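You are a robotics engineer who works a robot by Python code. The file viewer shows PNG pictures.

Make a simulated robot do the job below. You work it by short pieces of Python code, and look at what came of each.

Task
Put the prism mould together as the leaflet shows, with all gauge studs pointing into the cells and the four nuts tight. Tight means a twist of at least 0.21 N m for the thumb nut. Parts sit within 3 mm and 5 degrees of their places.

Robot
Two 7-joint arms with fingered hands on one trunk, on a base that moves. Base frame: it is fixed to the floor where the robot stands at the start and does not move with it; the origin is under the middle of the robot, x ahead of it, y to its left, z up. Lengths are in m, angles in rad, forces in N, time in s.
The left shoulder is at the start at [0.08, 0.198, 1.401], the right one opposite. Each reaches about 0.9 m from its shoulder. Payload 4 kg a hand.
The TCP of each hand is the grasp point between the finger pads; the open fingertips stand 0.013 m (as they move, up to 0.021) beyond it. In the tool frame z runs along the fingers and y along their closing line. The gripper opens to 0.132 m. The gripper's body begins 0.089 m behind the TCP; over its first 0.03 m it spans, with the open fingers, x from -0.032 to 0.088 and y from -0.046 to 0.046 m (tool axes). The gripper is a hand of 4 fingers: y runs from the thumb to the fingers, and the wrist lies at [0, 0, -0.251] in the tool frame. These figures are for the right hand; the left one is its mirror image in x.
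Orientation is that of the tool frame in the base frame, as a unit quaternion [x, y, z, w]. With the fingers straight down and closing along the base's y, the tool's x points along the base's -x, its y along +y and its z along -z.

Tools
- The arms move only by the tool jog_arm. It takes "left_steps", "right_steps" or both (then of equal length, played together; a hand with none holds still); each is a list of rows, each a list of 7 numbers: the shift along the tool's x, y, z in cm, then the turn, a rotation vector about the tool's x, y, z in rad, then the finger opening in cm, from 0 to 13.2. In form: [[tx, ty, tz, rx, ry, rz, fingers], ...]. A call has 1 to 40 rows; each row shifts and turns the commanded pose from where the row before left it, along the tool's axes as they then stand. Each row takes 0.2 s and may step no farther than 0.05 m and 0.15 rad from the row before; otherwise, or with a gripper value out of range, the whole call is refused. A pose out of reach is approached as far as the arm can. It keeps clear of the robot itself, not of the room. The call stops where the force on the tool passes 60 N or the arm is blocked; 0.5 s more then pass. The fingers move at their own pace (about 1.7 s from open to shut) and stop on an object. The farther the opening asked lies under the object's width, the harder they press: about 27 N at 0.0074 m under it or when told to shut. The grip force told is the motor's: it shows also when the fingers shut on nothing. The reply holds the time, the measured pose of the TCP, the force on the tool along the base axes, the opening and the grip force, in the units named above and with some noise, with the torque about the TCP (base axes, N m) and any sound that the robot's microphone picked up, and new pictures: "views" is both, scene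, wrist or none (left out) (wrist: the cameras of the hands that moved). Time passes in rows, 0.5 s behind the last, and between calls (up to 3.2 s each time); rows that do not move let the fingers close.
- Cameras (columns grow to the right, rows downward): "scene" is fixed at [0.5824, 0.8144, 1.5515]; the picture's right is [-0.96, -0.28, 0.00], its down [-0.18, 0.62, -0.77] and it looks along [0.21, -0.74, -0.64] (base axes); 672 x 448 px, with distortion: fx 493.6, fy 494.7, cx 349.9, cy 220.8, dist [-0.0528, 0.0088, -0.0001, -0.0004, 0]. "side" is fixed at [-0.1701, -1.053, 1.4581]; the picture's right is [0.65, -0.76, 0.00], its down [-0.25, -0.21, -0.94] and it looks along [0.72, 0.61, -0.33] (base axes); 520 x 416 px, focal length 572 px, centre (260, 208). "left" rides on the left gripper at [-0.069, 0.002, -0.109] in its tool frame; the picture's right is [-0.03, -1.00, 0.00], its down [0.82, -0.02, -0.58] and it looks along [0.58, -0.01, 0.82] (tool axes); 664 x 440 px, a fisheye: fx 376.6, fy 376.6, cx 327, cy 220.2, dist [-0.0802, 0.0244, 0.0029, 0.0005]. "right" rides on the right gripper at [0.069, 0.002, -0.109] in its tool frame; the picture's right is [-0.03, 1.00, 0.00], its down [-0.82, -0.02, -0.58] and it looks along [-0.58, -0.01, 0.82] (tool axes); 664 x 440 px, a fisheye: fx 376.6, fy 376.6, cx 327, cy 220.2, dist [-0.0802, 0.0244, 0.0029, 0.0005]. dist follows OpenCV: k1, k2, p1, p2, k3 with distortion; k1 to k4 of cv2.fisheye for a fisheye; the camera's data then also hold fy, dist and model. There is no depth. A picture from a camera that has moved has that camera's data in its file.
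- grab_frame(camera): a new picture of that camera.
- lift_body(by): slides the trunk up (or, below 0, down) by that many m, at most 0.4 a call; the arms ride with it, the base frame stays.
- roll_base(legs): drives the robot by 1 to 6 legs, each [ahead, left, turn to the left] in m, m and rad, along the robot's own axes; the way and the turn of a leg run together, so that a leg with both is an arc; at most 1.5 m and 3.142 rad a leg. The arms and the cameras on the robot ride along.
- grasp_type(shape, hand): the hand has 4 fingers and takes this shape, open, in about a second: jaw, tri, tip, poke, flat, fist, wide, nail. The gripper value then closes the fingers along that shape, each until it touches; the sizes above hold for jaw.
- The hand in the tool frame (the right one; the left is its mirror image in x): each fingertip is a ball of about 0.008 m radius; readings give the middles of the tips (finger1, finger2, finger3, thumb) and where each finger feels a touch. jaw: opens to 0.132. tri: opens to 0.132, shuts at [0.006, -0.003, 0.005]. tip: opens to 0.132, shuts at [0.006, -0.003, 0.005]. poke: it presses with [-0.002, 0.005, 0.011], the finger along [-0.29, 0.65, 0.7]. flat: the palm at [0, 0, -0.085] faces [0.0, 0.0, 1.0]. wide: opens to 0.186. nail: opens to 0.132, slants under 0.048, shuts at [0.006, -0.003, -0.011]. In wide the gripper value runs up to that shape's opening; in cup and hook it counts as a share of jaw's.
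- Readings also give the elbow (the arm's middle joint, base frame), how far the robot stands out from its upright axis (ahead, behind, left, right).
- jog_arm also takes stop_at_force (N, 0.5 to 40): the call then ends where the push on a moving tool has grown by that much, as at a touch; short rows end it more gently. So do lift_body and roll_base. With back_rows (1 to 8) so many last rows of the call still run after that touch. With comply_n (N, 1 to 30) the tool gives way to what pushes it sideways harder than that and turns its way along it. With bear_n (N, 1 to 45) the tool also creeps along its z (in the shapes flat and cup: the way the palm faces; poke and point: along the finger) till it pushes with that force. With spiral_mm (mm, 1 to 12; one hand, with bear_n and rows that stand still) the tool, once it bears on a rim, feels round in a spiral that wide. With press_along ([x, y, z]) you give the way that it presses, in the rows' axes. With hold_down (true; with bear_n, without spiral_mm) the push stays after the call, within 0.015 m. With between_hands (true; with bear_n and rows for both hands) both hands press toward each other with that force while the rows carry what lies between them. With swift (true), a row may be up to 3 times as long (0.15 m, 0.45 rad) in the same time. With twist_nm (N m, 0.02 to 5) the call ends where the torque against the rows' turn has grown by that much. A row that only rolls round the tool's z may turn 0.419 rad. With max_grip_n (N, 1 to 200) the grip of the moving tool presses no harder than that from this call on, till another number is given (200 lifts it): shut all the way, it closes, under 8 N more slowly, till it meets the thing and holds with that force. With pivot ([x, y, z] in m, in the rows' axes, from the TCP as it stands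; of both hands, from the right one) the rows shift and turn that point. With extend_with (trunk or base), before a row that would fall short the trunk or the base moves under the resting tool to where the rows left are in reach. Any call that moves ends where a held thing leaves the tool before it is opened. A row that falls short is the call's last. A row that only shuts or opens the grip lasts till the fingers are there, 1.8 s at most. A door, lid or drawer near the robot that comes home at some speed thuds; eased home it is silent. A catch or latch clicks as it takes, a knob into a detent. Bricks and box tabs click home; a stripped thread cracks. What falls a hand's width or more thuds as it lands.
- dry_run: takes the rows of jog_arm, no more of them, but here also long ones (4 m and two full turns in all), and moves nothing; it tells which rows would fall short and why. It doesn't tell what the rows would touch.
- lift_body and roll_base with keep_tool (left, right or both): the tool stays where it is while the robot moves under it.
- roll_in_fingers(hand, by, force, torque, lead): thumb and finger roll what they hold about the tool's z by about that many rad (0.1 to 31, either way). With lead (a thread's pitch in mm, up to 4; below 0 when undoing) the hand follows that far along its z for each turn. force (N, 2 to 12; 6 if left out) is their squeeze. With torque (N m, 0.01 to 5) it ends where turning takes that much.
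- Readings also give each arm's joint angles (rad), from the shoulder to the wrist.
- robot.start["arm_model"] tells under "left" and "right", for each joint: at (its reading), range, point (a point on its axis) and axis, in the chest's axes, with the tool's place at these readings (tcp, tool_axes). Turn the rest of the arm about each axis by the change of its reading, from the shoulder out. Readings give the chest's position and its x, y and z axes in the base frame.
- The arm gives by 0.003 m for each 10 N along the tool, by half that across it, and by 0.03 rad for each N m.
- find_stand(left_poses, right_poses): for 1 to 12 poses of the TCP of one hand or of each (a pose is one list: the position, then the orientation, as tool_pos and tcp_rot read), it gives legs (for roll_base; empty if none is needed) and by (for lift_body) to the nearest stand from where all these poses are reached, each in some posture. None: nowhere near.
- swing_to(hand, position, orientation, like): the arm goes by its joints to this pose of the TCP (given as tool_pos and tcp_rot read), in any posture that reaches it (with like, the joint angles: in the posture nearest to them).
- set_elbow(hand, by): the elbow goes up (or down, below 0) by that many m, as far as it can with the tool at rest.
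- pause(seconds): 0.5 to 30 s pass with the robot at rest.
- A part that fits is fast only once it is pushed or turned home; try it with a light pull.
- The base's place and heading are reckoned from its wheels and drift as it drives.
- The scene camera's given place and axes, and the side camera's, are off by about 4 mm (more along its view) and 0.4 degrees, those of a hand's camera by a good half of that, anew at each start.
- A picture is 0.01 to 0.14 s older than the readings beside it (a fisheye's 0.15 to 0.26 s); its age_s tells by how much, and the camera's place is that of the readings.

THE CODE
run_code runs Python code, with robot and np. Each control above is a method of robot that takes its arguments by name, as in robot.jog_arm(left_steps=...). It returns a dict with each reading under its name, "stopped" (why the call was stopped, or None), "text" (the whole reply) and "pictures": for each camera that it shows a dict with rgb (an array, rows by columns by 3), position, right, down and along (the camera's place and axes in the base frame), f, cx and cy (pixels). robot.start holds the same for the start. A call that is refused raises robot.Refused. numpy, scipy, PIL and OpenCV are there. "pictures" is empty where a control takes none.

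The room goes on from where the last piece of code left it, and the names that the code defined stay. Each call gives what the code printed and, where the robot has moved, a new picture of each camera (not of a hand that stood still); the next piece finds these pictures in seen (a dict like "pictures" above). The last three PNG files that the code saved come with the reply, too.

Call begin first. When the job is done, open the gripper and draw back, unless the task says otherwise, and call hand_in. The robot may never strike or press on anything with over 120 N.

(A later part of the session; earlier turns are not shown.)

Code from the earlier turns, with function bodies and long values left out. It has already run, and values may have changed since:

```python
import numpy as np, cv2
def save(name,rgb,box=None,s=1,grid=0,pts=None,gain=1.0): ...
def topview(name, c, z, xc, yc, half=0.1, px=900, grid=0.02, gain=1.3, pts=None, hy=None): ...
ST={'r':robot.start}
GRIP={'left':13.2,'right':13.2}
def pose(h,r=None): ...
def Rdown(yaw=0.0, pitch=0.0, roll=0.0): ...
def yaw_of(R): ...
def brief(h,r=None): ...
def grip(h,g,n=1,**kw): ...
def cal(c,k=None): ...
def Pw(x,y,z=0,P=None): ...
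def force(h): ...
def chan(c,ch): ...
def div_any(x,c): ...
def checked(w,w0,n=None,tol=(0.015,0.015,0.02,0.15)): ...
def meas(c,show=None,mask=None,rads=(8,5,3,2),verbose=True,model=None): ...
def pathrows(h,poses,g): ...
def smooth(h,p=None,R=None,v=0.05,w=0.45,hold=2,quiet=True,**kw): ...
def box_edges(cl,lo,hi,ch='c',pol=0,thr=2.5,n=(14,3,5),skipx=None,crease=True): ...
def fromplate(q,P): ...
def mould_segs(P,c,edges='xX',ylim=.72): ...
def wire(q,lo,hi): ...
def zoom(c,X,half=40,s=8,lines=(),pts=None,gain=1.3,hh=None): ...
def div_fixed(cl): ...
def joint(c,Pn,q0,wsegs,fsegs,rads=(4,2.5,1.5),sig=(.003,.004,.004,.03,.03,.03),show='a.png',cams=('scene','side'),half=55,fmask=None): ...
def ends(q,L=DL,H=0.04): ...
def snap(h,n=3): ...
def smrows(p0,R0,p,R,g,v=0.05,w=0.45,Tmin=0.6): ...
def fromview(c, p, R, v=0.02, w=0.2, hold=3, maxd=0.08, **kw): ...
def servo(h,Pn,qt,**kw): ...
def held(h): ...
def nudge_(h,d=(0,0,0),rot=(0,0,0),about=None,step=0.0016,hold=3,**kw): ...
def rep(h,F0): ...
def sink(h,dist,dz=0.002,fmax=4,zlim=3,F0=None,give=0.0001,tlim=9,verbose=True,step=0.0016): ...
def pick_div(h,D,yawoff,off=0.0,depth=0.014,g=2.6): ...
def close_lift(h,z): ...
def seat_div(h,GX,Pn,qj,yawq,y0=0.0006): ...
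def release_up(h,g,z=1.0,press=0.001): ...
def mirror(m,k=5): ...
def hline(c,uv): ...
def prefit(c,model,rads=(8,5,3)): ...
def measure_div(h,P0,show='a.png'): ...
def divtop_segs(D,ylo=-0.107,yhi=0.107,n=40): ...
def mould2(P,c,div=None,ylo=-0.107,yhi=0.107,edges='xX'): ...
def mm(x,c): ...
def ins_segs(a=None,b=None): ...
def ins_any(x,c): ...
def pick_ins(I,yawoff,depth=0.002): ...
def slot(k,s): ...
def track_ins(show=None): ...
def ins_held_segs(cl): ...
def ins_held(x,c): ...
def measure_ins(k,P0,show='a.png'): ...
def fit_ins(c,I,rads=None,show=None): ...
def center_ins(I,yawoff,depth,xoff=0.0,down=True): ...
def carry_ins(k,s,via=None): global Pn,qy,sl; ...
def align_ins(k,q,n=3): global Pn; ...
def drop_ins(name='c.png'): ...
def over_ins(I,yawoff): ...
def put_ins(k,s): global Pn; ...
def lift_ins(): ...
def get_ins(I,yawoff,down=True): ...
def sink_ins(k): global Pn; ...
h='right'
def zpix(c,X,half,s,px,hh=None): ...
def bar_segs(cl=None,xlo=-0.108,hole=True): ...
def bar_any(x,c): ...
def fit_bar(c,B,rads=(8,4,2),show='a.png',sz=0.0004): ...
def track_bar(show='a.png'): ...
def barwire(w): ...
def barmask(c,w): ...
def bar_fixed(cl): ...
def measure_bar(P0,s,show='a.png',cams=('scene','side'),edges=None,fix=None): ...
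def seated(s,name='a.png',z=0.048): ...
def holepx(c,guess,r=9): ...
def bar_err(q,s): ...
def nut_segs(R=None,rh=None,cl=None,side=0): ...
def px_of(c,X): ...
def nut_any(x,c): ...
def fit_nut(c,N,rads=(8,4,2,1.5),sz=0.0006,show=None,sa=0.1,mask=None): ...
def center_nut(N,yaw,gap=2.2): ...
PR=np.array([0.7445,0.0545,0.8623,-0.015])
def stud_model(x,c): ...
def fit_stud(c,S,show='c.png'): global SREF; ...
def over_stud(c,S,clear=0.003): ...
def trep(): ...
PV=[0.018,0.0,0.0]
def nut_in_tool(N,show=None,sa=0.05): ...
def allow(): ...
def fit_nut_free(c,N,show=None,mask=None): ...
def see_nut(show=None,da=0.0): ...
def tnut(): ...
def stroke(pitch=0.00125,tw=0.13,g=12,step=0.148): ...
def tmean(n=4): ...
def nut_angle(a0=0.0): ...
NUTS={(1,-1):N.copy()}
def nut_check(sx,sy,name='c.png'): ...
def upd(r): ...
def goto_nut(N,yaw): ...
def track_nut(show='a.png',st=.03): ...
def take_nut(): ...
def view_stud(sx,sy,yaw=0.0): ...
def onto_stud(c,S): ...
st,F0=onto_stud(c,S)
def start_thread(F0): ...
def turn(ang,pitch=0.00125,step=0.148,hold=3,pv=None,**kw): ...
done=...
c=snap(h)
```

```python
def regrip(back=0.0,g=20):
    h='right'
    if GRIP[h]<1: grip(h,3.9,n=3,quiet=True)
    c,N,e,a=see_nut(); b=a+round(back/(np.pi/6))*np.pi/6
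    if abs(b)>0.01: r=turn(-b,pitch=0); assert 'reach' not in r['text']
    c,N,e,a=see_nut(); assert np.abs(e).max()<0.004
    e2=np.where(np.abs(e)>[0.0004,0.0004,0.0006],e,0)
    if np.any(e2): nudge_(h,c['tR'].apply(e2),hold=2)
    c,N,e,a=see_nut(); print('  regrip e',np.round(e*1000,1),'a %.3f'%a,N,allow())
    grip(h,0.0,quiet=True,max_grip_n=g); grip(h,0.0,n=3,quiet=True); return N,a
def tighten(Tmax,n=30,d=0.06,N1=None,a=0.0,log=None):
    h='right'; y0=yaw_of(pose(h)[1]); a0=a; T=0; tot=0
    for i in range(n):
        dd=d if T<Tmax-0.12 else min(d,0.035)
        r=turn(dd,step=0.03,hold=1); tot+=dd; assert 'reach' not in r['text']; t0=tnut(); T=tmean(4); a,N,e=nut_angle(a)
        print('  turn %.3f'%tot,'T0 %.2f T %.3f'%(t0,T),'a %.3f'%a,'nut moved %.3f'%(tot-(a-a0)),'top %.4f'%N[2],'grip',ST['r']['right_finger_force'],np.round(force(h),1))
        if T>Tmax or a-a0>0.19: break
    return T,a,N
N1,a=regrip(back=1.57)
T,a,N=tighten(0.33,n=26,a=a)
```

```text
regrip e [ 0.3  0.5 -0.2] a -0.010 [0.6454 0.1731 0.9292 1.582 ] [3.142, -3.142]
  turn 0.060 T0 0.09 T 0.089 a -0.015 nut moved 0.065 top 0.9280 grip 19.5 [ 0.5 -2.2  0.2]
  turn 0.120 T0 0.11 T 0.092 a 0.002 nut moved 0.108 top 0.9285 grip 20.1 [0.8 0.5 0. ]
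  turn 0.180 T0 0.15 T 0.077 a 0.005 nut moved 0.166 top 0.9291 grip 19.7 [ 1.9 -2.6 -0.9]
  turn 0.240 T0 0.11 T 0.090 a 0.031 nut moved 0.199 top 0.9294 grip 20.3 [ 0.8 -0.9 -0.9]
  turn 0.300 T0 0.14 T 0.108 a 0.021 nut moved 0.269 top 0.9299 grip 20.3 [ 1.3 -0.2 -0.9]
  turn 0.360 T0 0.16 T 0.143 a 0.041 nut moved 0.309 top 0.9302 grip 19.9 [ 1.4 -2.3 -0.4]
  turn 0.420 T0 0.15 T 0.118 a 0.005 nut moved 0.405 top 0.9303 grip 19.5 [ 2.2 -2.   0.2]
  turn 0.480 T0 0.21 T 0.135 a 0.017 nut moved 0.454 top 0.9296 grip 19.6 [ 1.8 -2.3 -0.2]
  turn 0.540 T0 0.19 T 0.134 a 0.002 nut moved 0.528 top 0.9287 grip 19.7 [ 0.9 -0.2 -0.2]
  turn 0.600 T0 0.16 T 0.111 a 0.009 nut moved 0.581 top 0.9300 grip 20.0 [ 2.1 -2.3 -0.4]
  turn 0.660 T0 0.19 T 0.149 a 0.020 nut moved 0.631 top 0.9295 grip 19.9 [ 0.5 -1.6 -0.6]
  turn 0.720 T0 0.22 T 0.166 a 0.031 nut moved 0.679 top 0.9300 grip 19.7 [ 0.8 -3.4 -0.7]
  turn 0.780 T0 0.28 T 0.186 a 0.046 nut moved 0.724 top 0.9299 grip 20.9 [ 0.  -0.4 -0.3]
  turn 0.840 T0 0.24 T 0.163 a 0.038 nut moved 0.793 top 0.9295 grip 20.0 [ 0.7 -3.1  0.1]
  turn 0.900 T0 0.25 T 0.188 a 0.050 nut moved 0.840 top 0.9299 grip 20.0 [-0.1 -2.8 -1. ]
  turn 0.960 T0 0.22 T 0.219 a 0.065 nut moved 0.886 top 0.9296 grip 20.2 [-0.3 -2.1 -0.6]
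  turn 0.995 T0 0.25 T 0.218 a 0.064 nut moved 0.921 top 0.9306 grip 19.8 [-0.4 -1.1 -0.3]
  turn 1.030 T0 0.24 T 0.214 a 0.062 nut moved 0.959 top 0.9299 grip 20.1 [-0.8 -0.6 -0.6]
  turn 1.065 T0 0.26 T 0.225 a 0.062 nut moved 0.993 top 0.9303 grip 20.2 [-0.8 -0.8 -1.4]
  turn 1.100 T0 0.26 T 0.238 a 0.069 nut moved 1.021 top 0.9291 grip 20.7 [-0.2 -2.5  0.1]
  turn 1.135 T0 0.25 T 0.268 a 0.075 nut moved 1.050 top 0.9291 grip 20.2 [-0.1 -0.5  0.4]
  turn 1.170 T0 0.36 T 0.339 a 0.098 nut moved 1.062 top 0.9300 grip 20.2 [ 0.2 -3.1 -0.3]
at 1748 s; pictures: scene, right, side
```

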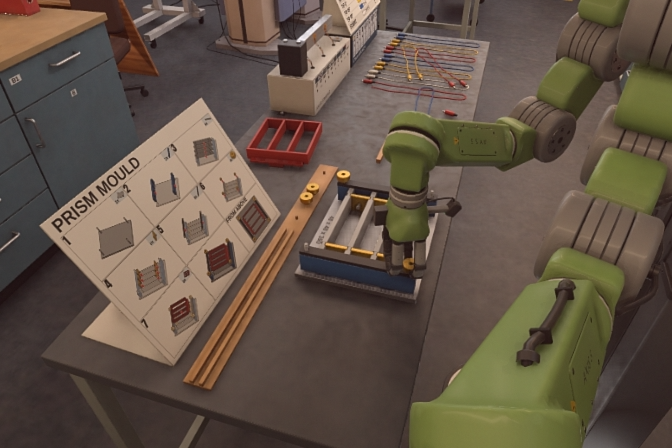

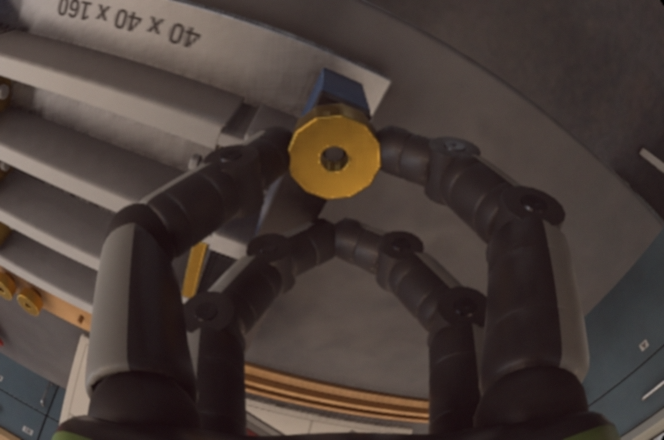

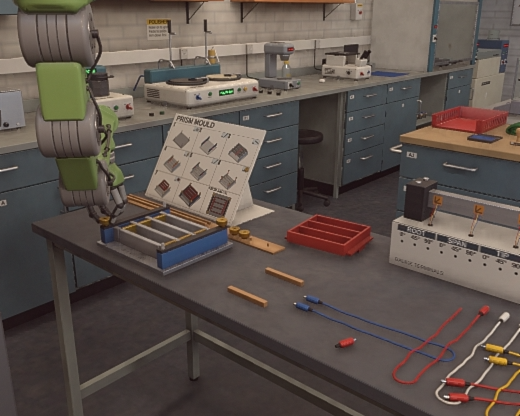

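```python
tot=0; a_s=a
for i in range(16):
    dd=-0.04 if i<3 else -0.022
    r=turn(dd,step=0.03,hold=1); tot+=dd; t0=tnut(); T=tmean(5); a,N,e=nut_angle(a)
    print('  turn %.3f'%tot,'T0 %.2f T %.3f'%(t0,T),'a %.3f'%a,'nut moved %.3f'%(tot-(a-a_s)),'grip',ST['r']['right_finger_force'],np.round(force(h),1))
    if tot-(a-a_s)<-0.10: break
```

```text
turn -0.040 T0 0.28 T 0.259 a 0.072 nut moved -0.014 grip 19.8 [-0.8 -1.9 -1. ]
  turn -0.080 T0 0.12 T 0.130 a 0.031 nut moved -0.013 grip 19.5 [ 2.4 -1.4  0.2]
  turn -0.120 T0 0.04 T 0.044 a -0.003 nut moved -0.018 grip 20.1 [ 2.4 -0.6 -1. ]
  turn -0.142 T0 -0.01 T -0.013 a -0.021 nut moved -0.023 grip 20.4 [ 2.2 -0.9 -1.2]
  turn -0.164 T0 -0.04 T -0.052 a -0.052 nut moved -0.013 grip 20.3 [ 2.4 -1.1 -0.8]
  turn -0.186 T0 -0.07 T -0.091 a -0.055 nut moved -0.033 grip 20.0 [-0.9 -1.9 -1.4]
  turn -0.208 T0 -0.06 T -0.096 a -0.055 nut moved -0.055 grip 20.1 [ 0.  -3.5 -1. ]
  turn -0.230 T0 -0.15 T -0.089 a -0.054 nut moved -0.078 grip 19.8 [ 1.7 -2.1 -1.6]
  turn -0.252 T0 -0.10 T -0.097 a -0.053 nut moved -0.101 grip 20.2 [ 0.1 -3.7 -0.8]
at 1780 s; pictures: scene, right, side
```

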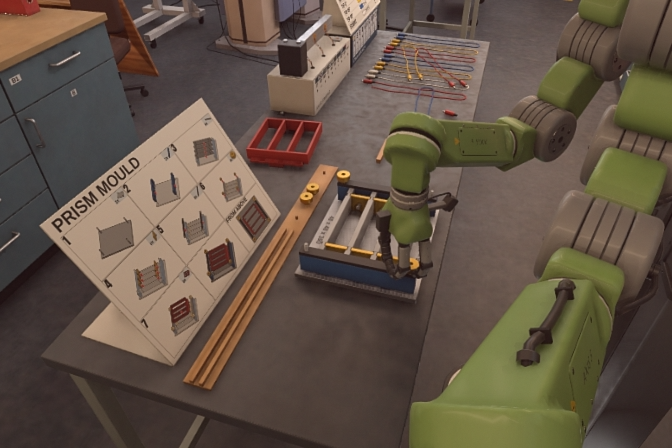

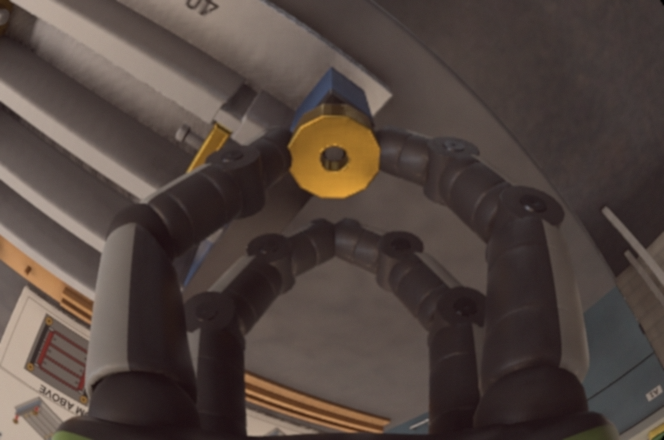

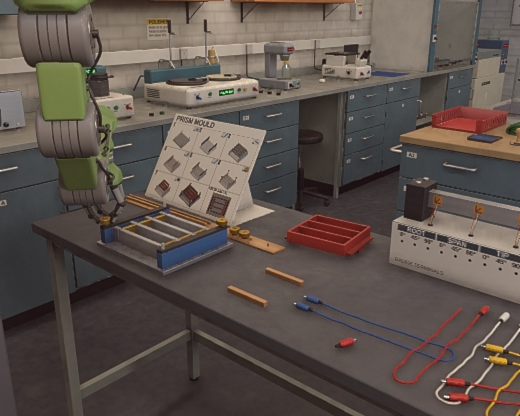

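```python
r=turn(0.20,step=0.03,hold=1); a,N,e=nut_angle(a+0.1); print('T %.3f'%tmean(),a)
T,a,N=tighten(0.35,n=8,d=0.035,a=a)
def let_go(key,a):
    h='right'; _,Nt,_=nut_angle(a); turn(-0.07,pitch=0,step=0.03,hold=1)
    grip(h,3.9,n=3,quiet=True); c,N,e,a=see_nut(da=a-0.07 if 0 else 0.05); print('  released',N,'angle change %.3f'%((N[3]-Nt[3]+np.pi/12)%(np.pi/6)-np.pi/12)); NUTS[key]=N.copy()
    r=nudge_(h,[0,0,0.03],step=0.005,stop_at_force=3,hold=0); assert not r['stopped']; p0,R0=pose(h); smooth(h,[p0[0],p0[1],0.975],v=0.06,hold=0)
assert T>0.3; let_go((-1,1),a)
smooth(h,[0.915,-0.05,0.965],Rdown(0.8),v=0.1,hold=3); c=snap(h); save('a.png',c['rgb'],s=1.5,gain=1.3); nut_check(-1,1)
```

```text
T 0.225 0.10855620193242571
  turn 0.035 T0 0.29 T 0.283 a 0.106 nut moved 0.038 top 0.9294 grip 20.0 [ 0.2 -3.5 -0.9]
  turn 0.070 T0 0.36 T 0.359 a 0.108 nut moved 0.070 top 0.9303 grip 19.6 [ 0.9 -2.1 -1. ]
  released [0.6465 0.1718 0.9291 0.5235] angle change 0.001
at 1801 s; pictures: scene, right, side, a.png, c.png
```

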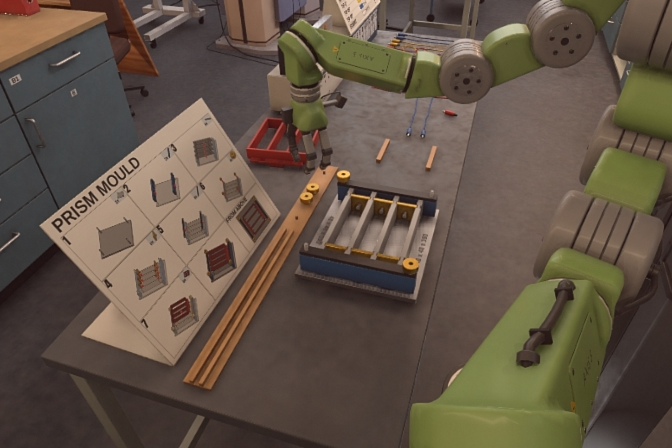

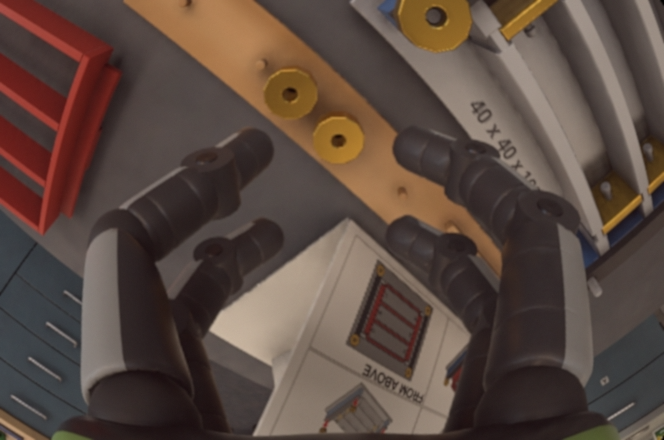

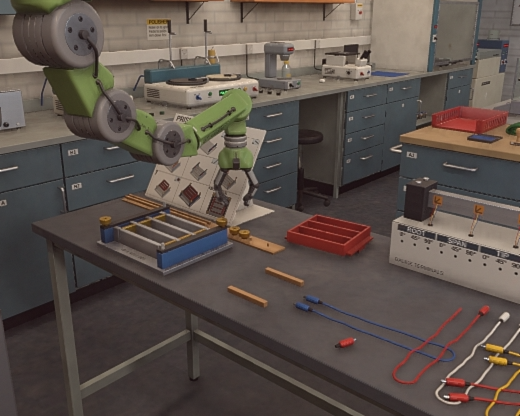

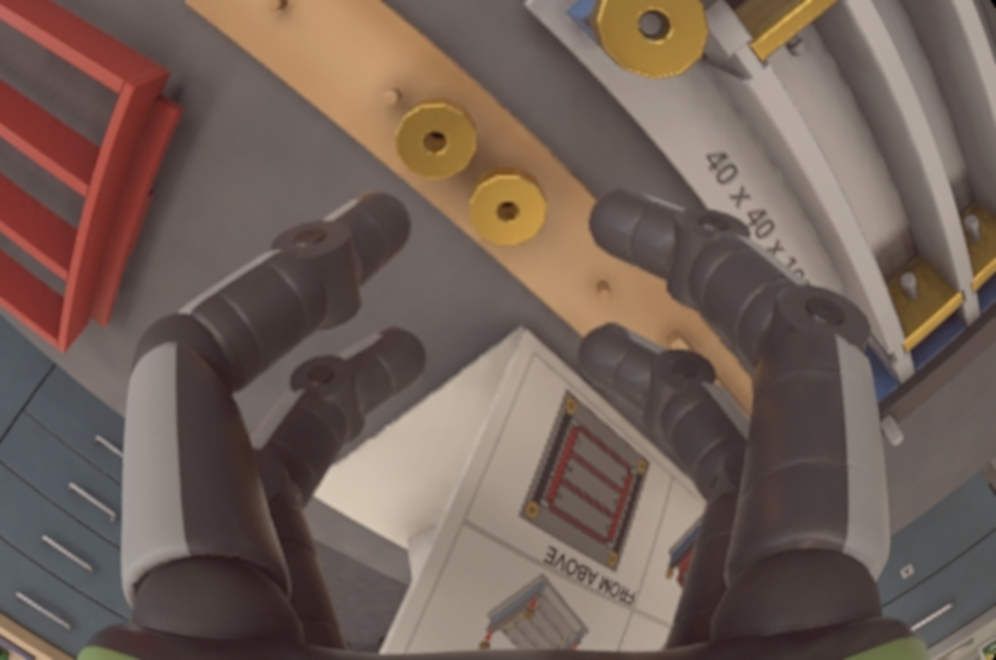

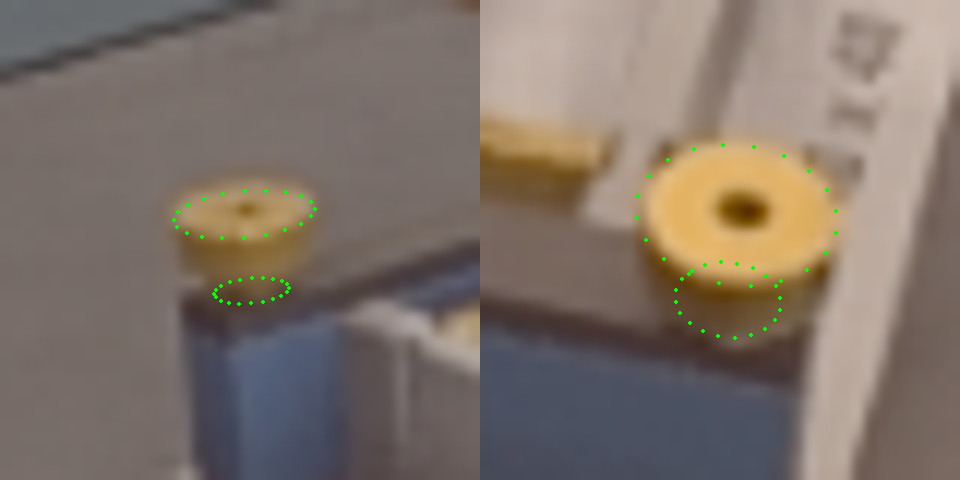

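```python
N=goto_nut(np.array([0.9233,-0.036,0.8745,1.297]),1.297)
c=snap(h); save('d.png',c['rgb'],s=1.2,gain=1.3)
take_nut(); c,S,w=view_stud(1,1,yaw=0.6)
```

```text
at nut e [-0.2  0.7 -0.8] a -0.006
  at nut e [-0.1  0.3 -0.6] a -0.007
  touch [[0.0192, 0.0138, 0.0055], None, None, [0.0175, -0.0136, 0.0052]]
  t 1809.6 hand [18.   0.2  0.6] [ 3.117  0.021 -3.139] gap 0.0159 7.7 F [-0.27  0.03 -0.03]
  t 1812.0 hand [17.7  0.2  1.3] [ 3.118  0.025 -3.138] gap 0.0152 7.8 F [ 0.04 -0.01 -0.6 ]
  t 1821.1 hand [17.7  0.1  0.9] [ 3.107  0.012 -3.12 ] gap 0.0152 7.7 F [-0.29  0.23 -0.58]
  stud [0.8469 0.1697 0.9267] nut [ 0.8703  0.187   0.9576  0.6253 -0.0116  0.0202]
at 1821 s; pictures: scene, right, side, a.png, b.png, c.png
```

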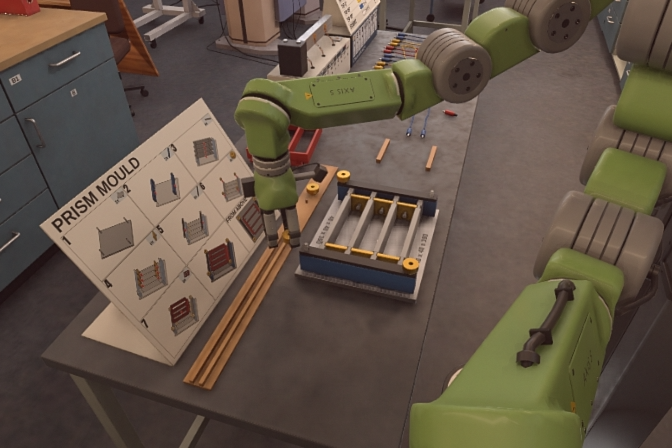

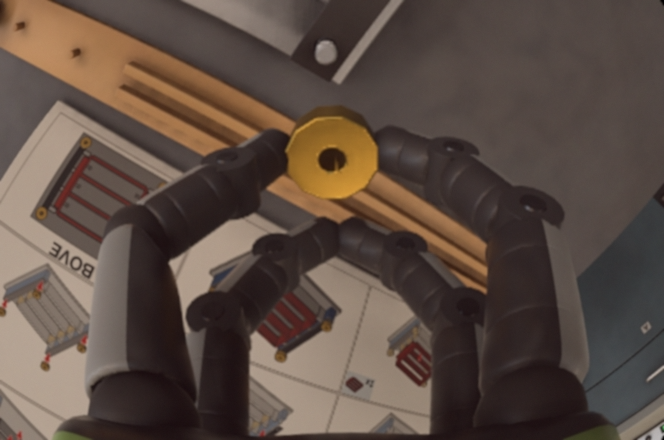

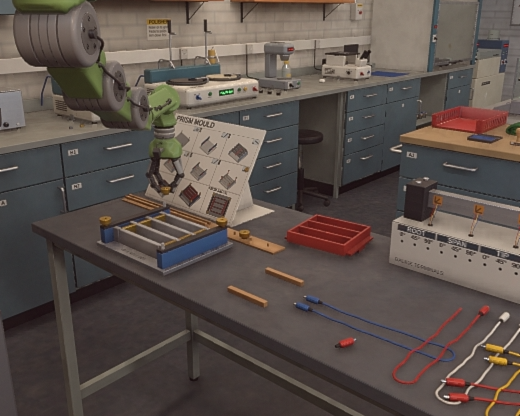

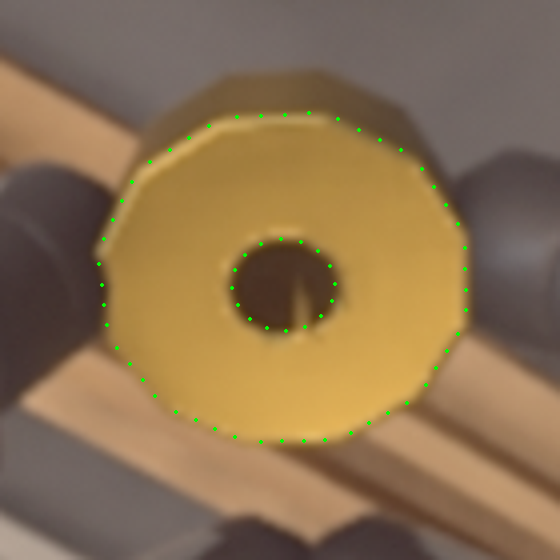

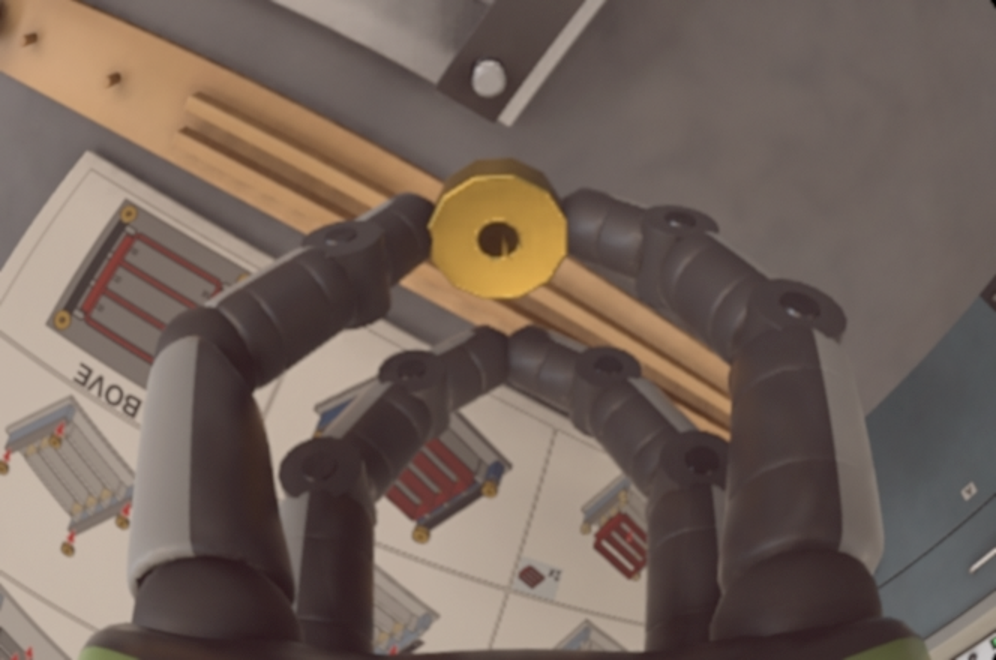

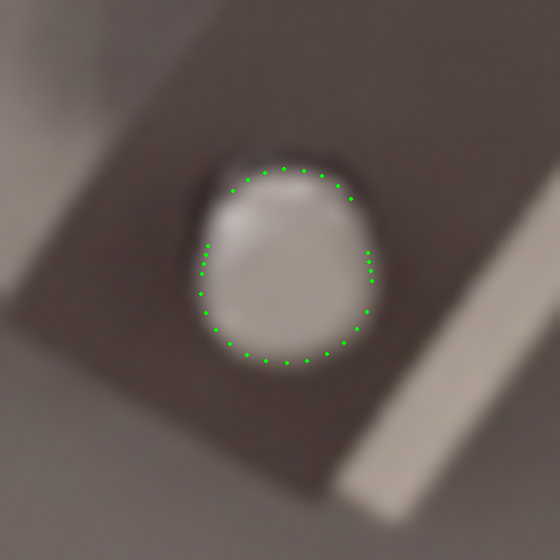

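```python
HP=np.array([0.0182,0.0001,0.0002])
st,F0=onto_stud(c,S); brief(h)
c,w=track_nut(); print(w)
```

```text
[0.8601 0.1803 0.9469] F [-0.6  0.1 -0. ] T [0.03, 0.01, -0.04] 
   [0.8599 0.1802 0.9478] F [-0.6  0.2 -0.4] T [0.06, -0.02, 0.0] 
   [0.8614 0.1806 0.945 ] F [-0.5 -0.  -0.3] T [0.0, -0.01, -0.02] 
   [0.8607 0.181  0.9439] F [-0.1  0.1 -0. ] T [-0.03, 0.02, 0.0] 
   [0.859  0.1801 0.9435] F [-0.1 -0.1  0.5] T [-0.04, -0.02, -0.03] 
   [0.8604 0.1804 0.9404] F [ 0.  -0.1 -0.2] T [-0.01, -0.02, -0.05] 
   [0.86   0.1813 0.9396] F [-0.2 -0.2 -0.2] T [-0.04, 0.01, -0.01] 
   [0.8598 0.1803 0.9389] F [ 0.4  0.1 -0. ] T [-0.03, -0.02, -0.02] 
   [0.8606 0.181  0.9367] F [-0.2 -0.4 -0.3] T [0.02, 0.0, 0.01] 
   [0.8604 0.1794 0.9348] F [ 0.6 -0.3 -0.3] T [0.03, -0.03, 0.0] 
end
right t 1834.3 pos [0.8604 0.1794 0.9348] yaw 34.0 z [ 0.  0. -1.] F [0.7, -0.7, -0.6] T [0.03, -0.03, 0.0] gap 0.0157 grip 8.1 stop None
    right_touch: [[0.0184, 0.0143, 0.005], -, -, [0.0181, -0.0134, 0.0043]]
    right joints allow a turn about the tool's z of: [2.094, -4.014]
  t 1834.3 hand [18.3 -0.2 -0.4] [ 3.098  0.034 -3.105] gap 0.0157 8.1 F [ 0.94 -0.32 -0.84]
[ 0.8453  0.1705  0.9351  0.6364 -0.0357  0.0361]
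at 1834 s; pictures: scene, right, side, a.png
```

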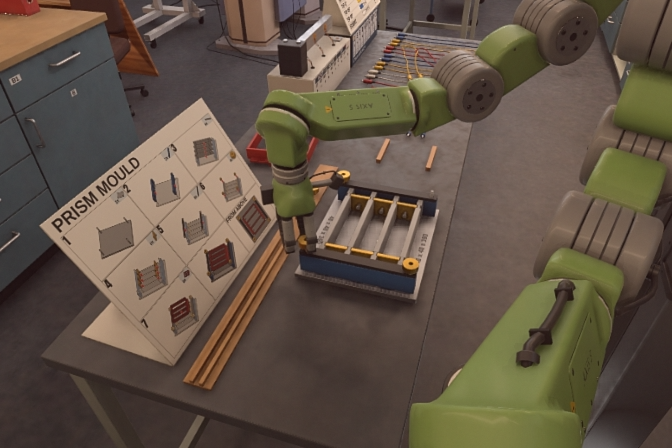

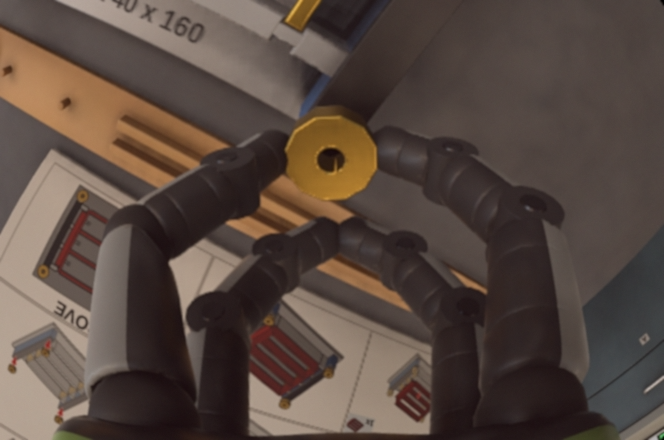

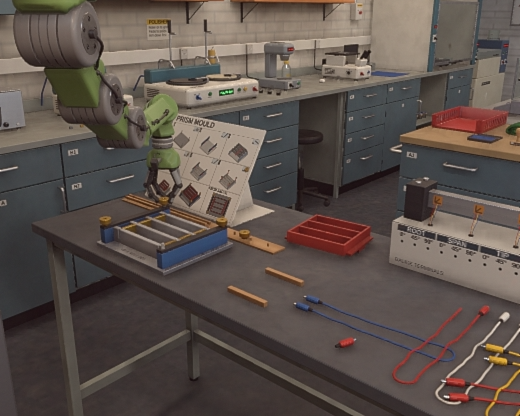

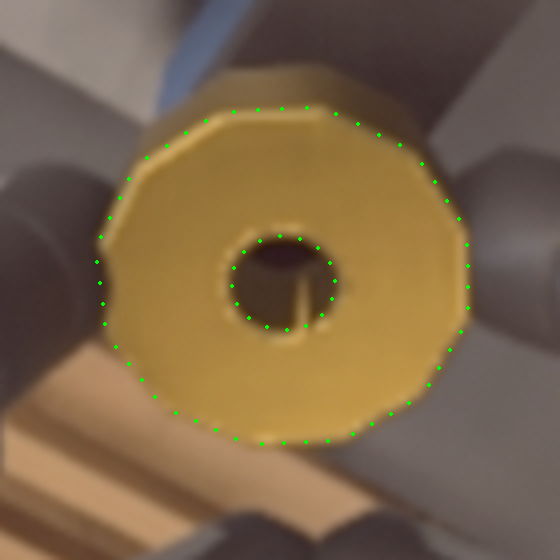

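```python
start_thread(F0)
for i in range(6):
    done=stroke(step=0.148 if i<4 else 0.12)
    if done: break
c=snap(h); save('a.png',c['rgb'],s=1.5,gain=1.3); print(done,allow())
if done:
    a,N,e=nut_angle(); print('T %.3f'%tmean(),a,N,e)
```

```text
[0.8606 0.1806 0.9343] F [1.6 0.8 0.4] T [-0.02, -0.01, 0.04] 
   [0.8606 0.1809 0.934 ] F [ 2.1 -1.   2.2] T [-0.08, 0.02, 0.04] 
force
   [0.8528 0.1532 0.934 ] yaw -1.20 Ftool [0.1 0.3 0. ] T [-0.02, 0.03, 0.02] gap 0.0157 7.8  []
 start e [-0.3  0.6 -0.2] a 0.07 top 0.9344 back 5.31
 wound e [ 0.8  1.3 -1.2] a 0.01 top 0.9347 [5.585, -0.349]
   [0.8536 0.1533 0.9331] yaw -1.18 Ftool [ 0.2 -0.6  0.1] T [-0.06, -0.04, 0.05] gap 0.015 11.3  []
   fw 5.29 turned 5.28 Tnut 0.04
 start e [-0.6 -1.2  2.2] a -0.01 top 0.9324 back 5.23
 wound e [-0.1 -0.3  0.8] a 0.00 top 0.9323 [5.585, -0.524]
   [0.8528 0.1539 0.9334] yaw -1.24 Ftool [-0.4  0.7 -0.1] T [0.02, -0.01, 0.0] gap 0.0148 5.4  []
   fw 5.29 turned 5.28 Tnut 0.01
 start e [-0.3 -0.8  1.4] a -0.22 top 0.9321 back 5.02
 wound e [-1.3 -0.   1. ] a 0.01 top 0.9317 [5.411, -0.698]
   [0.8521 0.152  0.9318] yaw -1.33 Ftool [0.2 1.8 0. ] T [-0.05, -0.01, 0.0] gap 0.0164 11.8  []
   fw 5.11 turned 5.11 Tnut 0.03
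 start e [-0.3  0.6  0.8] a 0.26 top 0.9308 back 4.97
 wound e [ 0.4 -0.2  0.4] a 0.00 top 0.9317 [5.236, -0.873]
   [0.8509 0.1513 0.9315] yaw -1.29 Ftool [ 0.6 -1.3  0.2] T [-0.08, 0.0, 0.07] gap 0.0152 11.8  []
   fw 4.94 turned 4.93 Tnut 0.05
 start e [0.6 0.7 2.3] a 0.23 top 0.9288 back 4.94
 wound e [ 0.8 -0.4  1.8] a -0.00 top 0.9310 [5.236, -0.873]
   [0.8592 0.1579 0.9301] yaw -0.79 Ftool [0.4 0.5 0.1] T [-0.05, -0.04, 0.04] gap 0.0153 11.5  []
   fw 4.44 turned 4.44 Tnut 0.05
 start e [-0.2 -0.1  1.3] a -0.19 top 0.9301 back 4.52
 wound e [ 0.4 -0.3  0.9] a -0.00 top 0.9306 [5.236, -0.698]
   [0.8286 0.1743 0.9297] yaw 2.93 Ftool [0.6 1.2 0.1] T [-0.01, 0.03, 0.11] gap 0.0155 11.6 stopped in row 8 (right hand): the torque grew by the amount asked; the commanded pose is  []
   fw 4.44 turned 0.80 Tnut 0.13
True [4.538, -1.571]
T 0.079 0.06391978023903144 [0.8465 0.1699 0.9299 2.9969] [ 0.0005 -0.0002 -0.0003]
at 1960 s; pictures: scene, right, side, a.png
```

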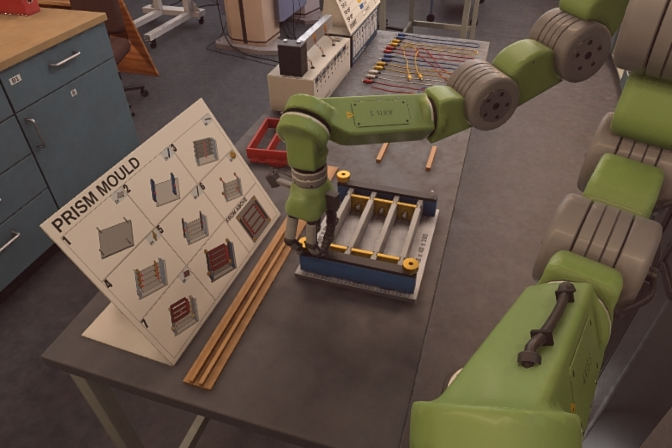

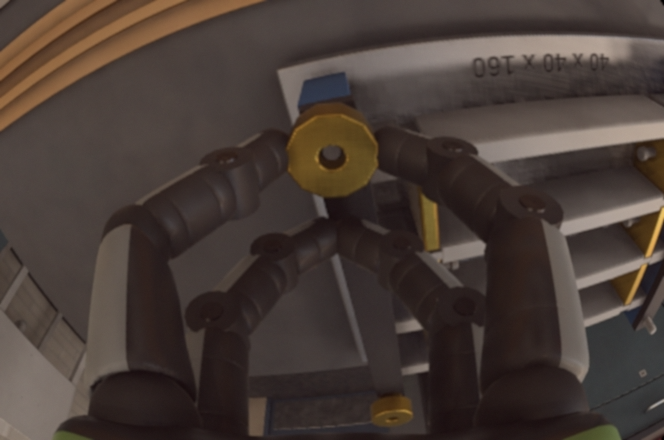

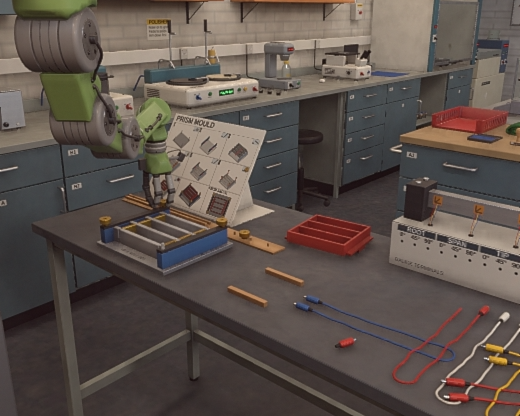

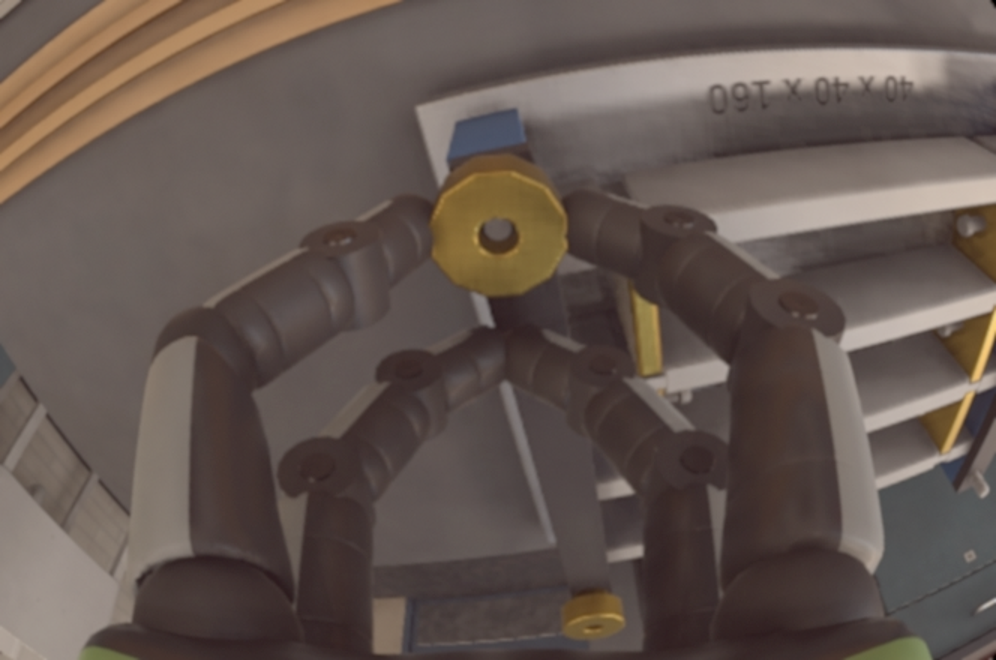

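```python
N1,a=regrip(back=0)
T,a,N=tighten(0.35,n=30,d=0.07,a=a)
```

```text
regrip e [0.3 0.4 0. ] a 0.006 [0.8455 0.1705 0.9298 2.9922] [4.538, -1.571]
  turn 0.070 T0 0.15 T 0.177 a 0.060 nut moved 0.016 top 0.9305 grip 19.7 [-0.2 -1.6 -0.1]
  turn 0.140 T0 0.21 T 0.175 a 0.037 nut moved 0.109 top 0.9291 grip 19.8 [ 1.6 -1.7  0.2]
  turn 0.210 T0 0.25 T 0.227 a 0.063 nut moved 0.153 top 0.9300 grip 19.7 [-0.5 -2.2 -0.1]
  turn 0.280 T0 0.27 T 0.229 a 0.070 nut moved 0.217 top 0.9298 grip 20.4 [-0.8 -2.7  0.2]
  turn 0.350 T0 0.28 T 0.239 a 0.083 nut moved 0.273 top 0.9303 grip 19.9 [-0.2 -2.4 -0.1]
  turn 0.385 T0 0.28 T 0.247 a 0.084 nut moved 0.307 top 0.9300 grip 20.4 [-0.3 -2.4  0.2]
  turn 0.420 T0 0.24 T 0.275 a 0.059 nut moved 0.367 top 0.9305 grip 20.0 [-1.2 -2.4 -0.2]
  turn 0.455 T0 0.21 T 0.234 a 0.064 nut moved 0.397 top 0.9309 grip 20.0 [-0.  -3.6 -0.6]
  turn 0.490 T0 0.24 T 0.279 a 0.087 nut moved 0.409 top 0.9313 grip 20.1 [-0.3 -2.8 -0.1]
  turn 0.525 T0 0.30 T 0.281 a 0.088 nut moved 0.443 top 0.9302 grip 19.9 [-0.  -2.8 -0. ]
  turn 0.560 T0 0.32 T 0.280 a 0.096 nut moved 0.470 top 0.9299 grip 19.8 [ 0.3 -2.2 -0. ]
  turn 0.595 T0 0.31 T 0.294 a 0.106 nut moved 0.495 top 0.9283 grip 19.7 [-0.  -4.4  0.2]
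  turn 0.630 T0 0.29 T 0.314 a 0.105 nut moved 0.531 top 0.9294 grip 20.0 [-0.7 -2.7  0.3]
  turn 0.665 T0 0.31 T 0.312 a 0.111 nut moved 0.560 top 0.9291 grip 20.3 [ 0.1 -2.6 -0.2]
  turn 0.700 T0 0.34 T 0.334 a 0.129 nut moved 0.577 top 0.9299 grip 19.6 [-1.  -2.8  0.1]
  turn 0.735 T0 0.36 T 0.303 a 0.110 nut moved 0.631 top 0.9283 grip 19.7 [-0.2 -3.2 -0.1]
  turn 0.770 T0 0.31 T 0.338 a 0.124 nut moved 0.652 top 0.9288 grip 20.0 [-0.6 -2.9 -0.3]
  turn 0.805 T0 0.35 T 0.355 a 0.132 nut moved 0.679 top 0.9295 grip 20.1 [-0.4 -3.3 -0.5]
at 2024 s; pictures: scene, right, side
```

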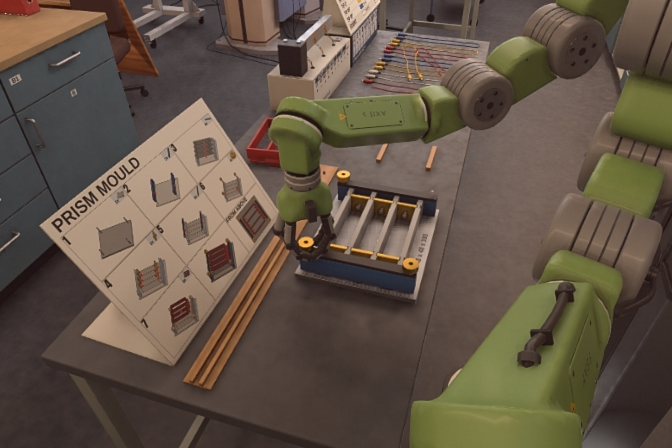

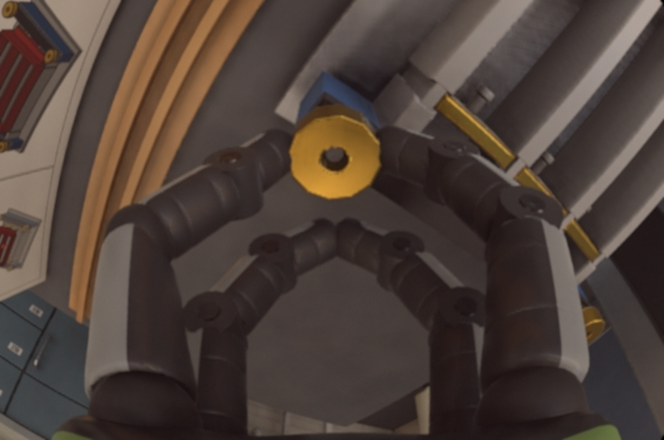

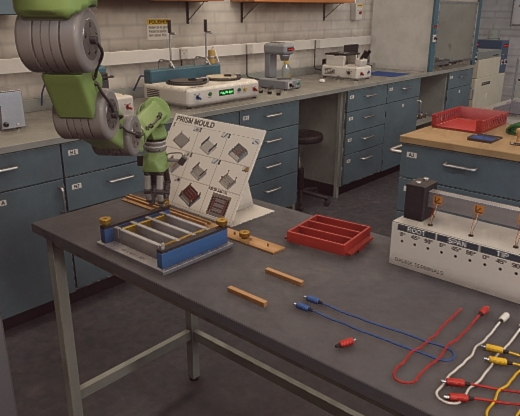

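```python
T,a,N=tighten(0.43,n=10,d=0.035,a=a); print(N)
```

```text
turn 0.035 T0 0.29 T 0.326 a 0.132 nut moved 0.035 top 0.9282 grip 19.6 [-0.4 -2.7 -0.3]
  turn 0.070 T0 0.35 T 0.358 a 0.167 nut moved 0.035 top 0.9296 grip 19.9 [-0.7 -2.9 -0.2]
  turn 0.105 T0 0.36 T 0.388 a 0.141 nut moved 0.095 top 0.9292 grip 19.6 [-0.7 -3.1 -0.1]
  turn 0.140 T0 0.38 T 0.382 a 0.162 nut moved 0.110 top 0.9290 grip 20.0 [-0.6 -3.2 -0.6]
  turn 0.175 T0 0.40 T 0.391 a 0.145 nut moved 0.162 top 0.9290 grip 20.0 [-0.8 -3.4  0.2]
  turn 0.210 T0 0.41 T 0.420 a 0.172 nut moved 0.170 top 0.9292 grip 20.2 [ 0.2 -5.2 -0.2]
  turn 0.245 T0 0.41 T 0.431 a 0.184 nut moved 0.193 top 0.9285 grip 19.9 [-1.  -3.8 -0.4]
[0.8468 0.1698 0.9285 2.1339]
at 2046 s; pictures: scene, right, side
```

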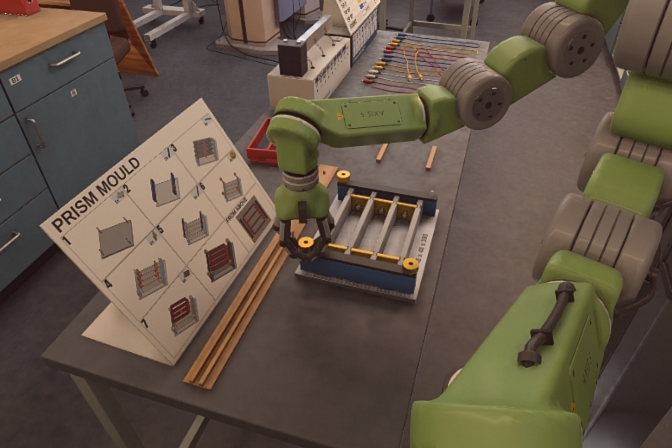

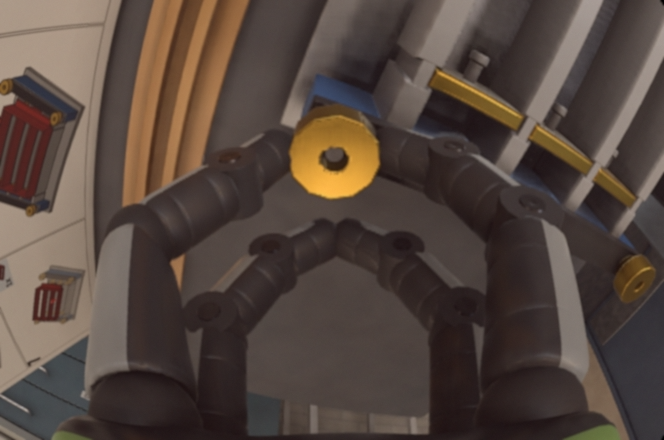

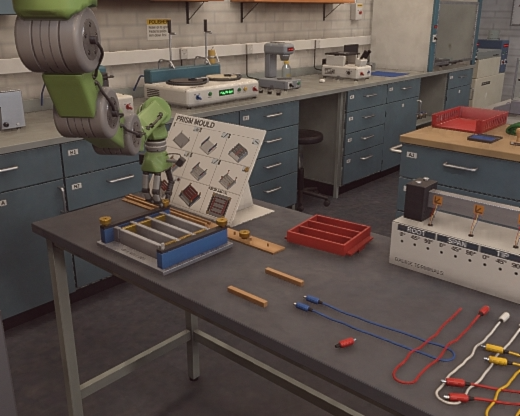

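```python
turn(-0.05,pitch=0,step=0.03,hold=1); let_go((1,1),a-0.05)
smooth(h,[0.90,-0.06,0.965],Rdown(0.77),v=0.1,hold=3)
for y in(0.0,1.57,3.0,-1.4):
    p=Pw(-.1,-.118,.068,PR)-Rdown(y).apply(PV); print(y,p,robot.find_stand(right_poses=[list(p)+list(Rdown(y).as_quat())])['text'][:200])
c=snap(h); topview('a.png',cal(c),0.866,0.925,-0.07,half=0.06,px=700,grid=0.01)
```

```text
released [0.8443 0.1697 0.9279 2.1204] angle change 0.012
0.0 [ 0.6607 -0.062   0.9303] legs: []
by: 0.0
1.57 [ 0.6428 -0.044   0.9303] legs: []
by: 0.0
3.0 [ 0.6249 -0.0594  0.9303] legs: []
by: 0.0
-1.4 [ 0.6458 -0.0797  0.9303] legs: []
by: 0.0
at 2057 s; pictures: scene, right, side, a.png
```

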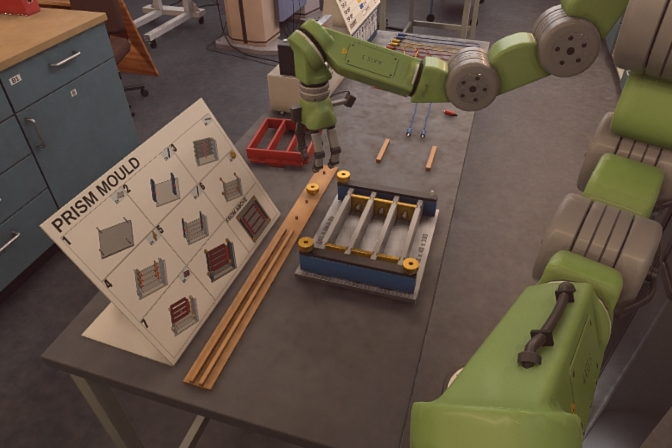

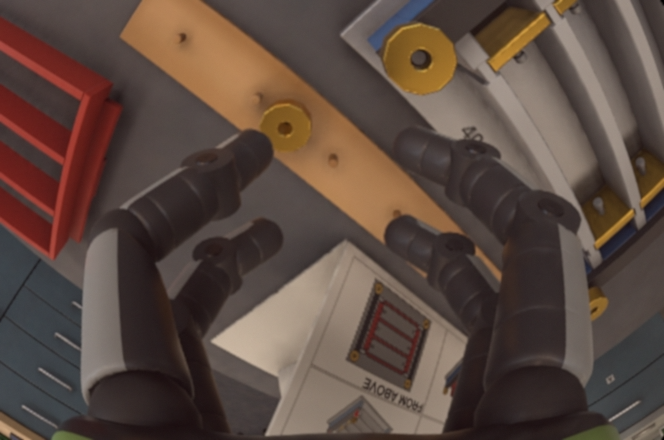

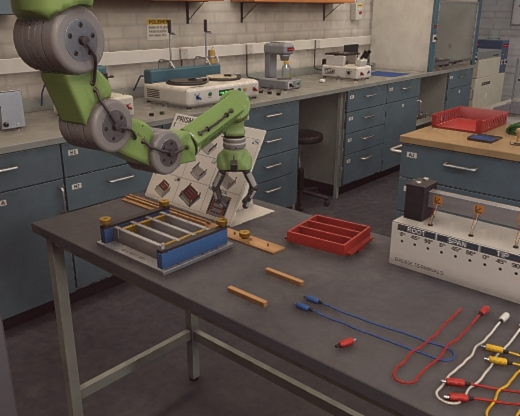

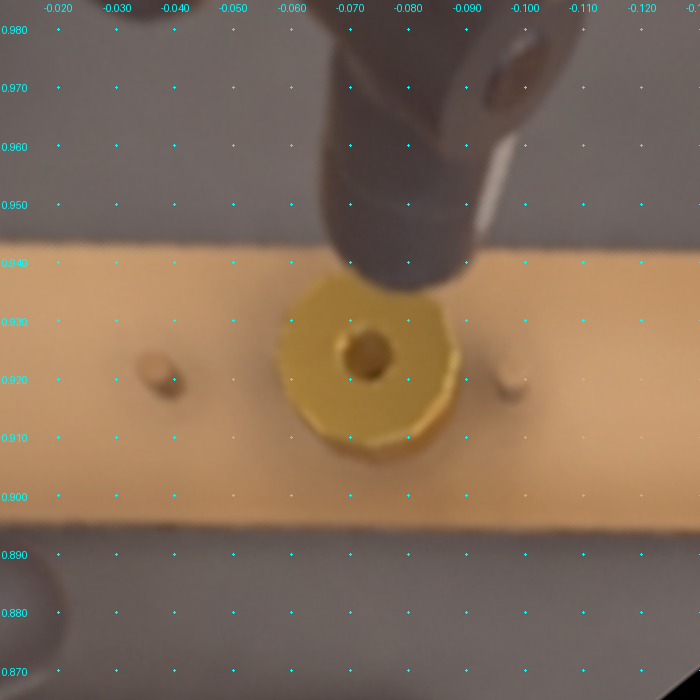

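```python
N=goto_nut(np.array([0.9217,-0.0745,0.8745,-0.79]),-0.79)
c=snap(h); save('d.png',c['rgb'],s=1.2,gain=1.3)
take_nut(); c,S,w=view_stud(-1,-1,yaw=0.0); brief(h); print(ST['r']['right_joint angles'],ST['r']['right_elbow'])
```

```text
at nut e [-0.7  0.4 -0.6] a 0.006
  at nut e [-0.6  0.3 -0.4] a 0.017
  touch [[0.0171, 0.0165, 0.0058], None, None, [0.0171, -0.0139, 0.0056]]
  t 2066.4 hand [18.5  0.9 -2.3] [ 3.117 -0.039  3.136] gap 0.0179 3.9 F [-0.11 -0.26 -0.09]
  t 2068.8 hand [18.3  1.  -1.6] [ 3.1   -0.045 -3.137] gap 0.016 8.1 F [-0.06 -0.06 -0.41]
  t 2077.9 hand [18.3  0.7 -2. ] [ 3.078 -0.021 -3.13 ] gap 0.0162 8.3 F [ 0.35  0.15 -0.89]
  stud [ 0.6425 -0.0633  0.9267] nut [ 0.6705 -0.0603  0.961   0.068   0.0163  0.0145]
right t 2077.9 pos [ 0.6888 -0.0613  0.9604] yaw 0.3 z [ 0.004  0.006 -1.   ] F [0.6, 0.2, 0.4] T [-0.03, -0.02, 0.01] gap 0.0162 grip 8.3 stop None
    right_touch: [[0.019, 0.0147, 0.0055], -, -, [0.0164, -0.0147, 0.0051]]
    right joints allow a turn about the tool's z of: [2.443, -4.014]
[-0.243, -0.48, 0.836, 1.63, 2.07, 2.616, 0.724] [0.3994, -0.1314, 1.1183]
at 2078 s; pictures: scene, right, side, a.png, b.png, c.png
```

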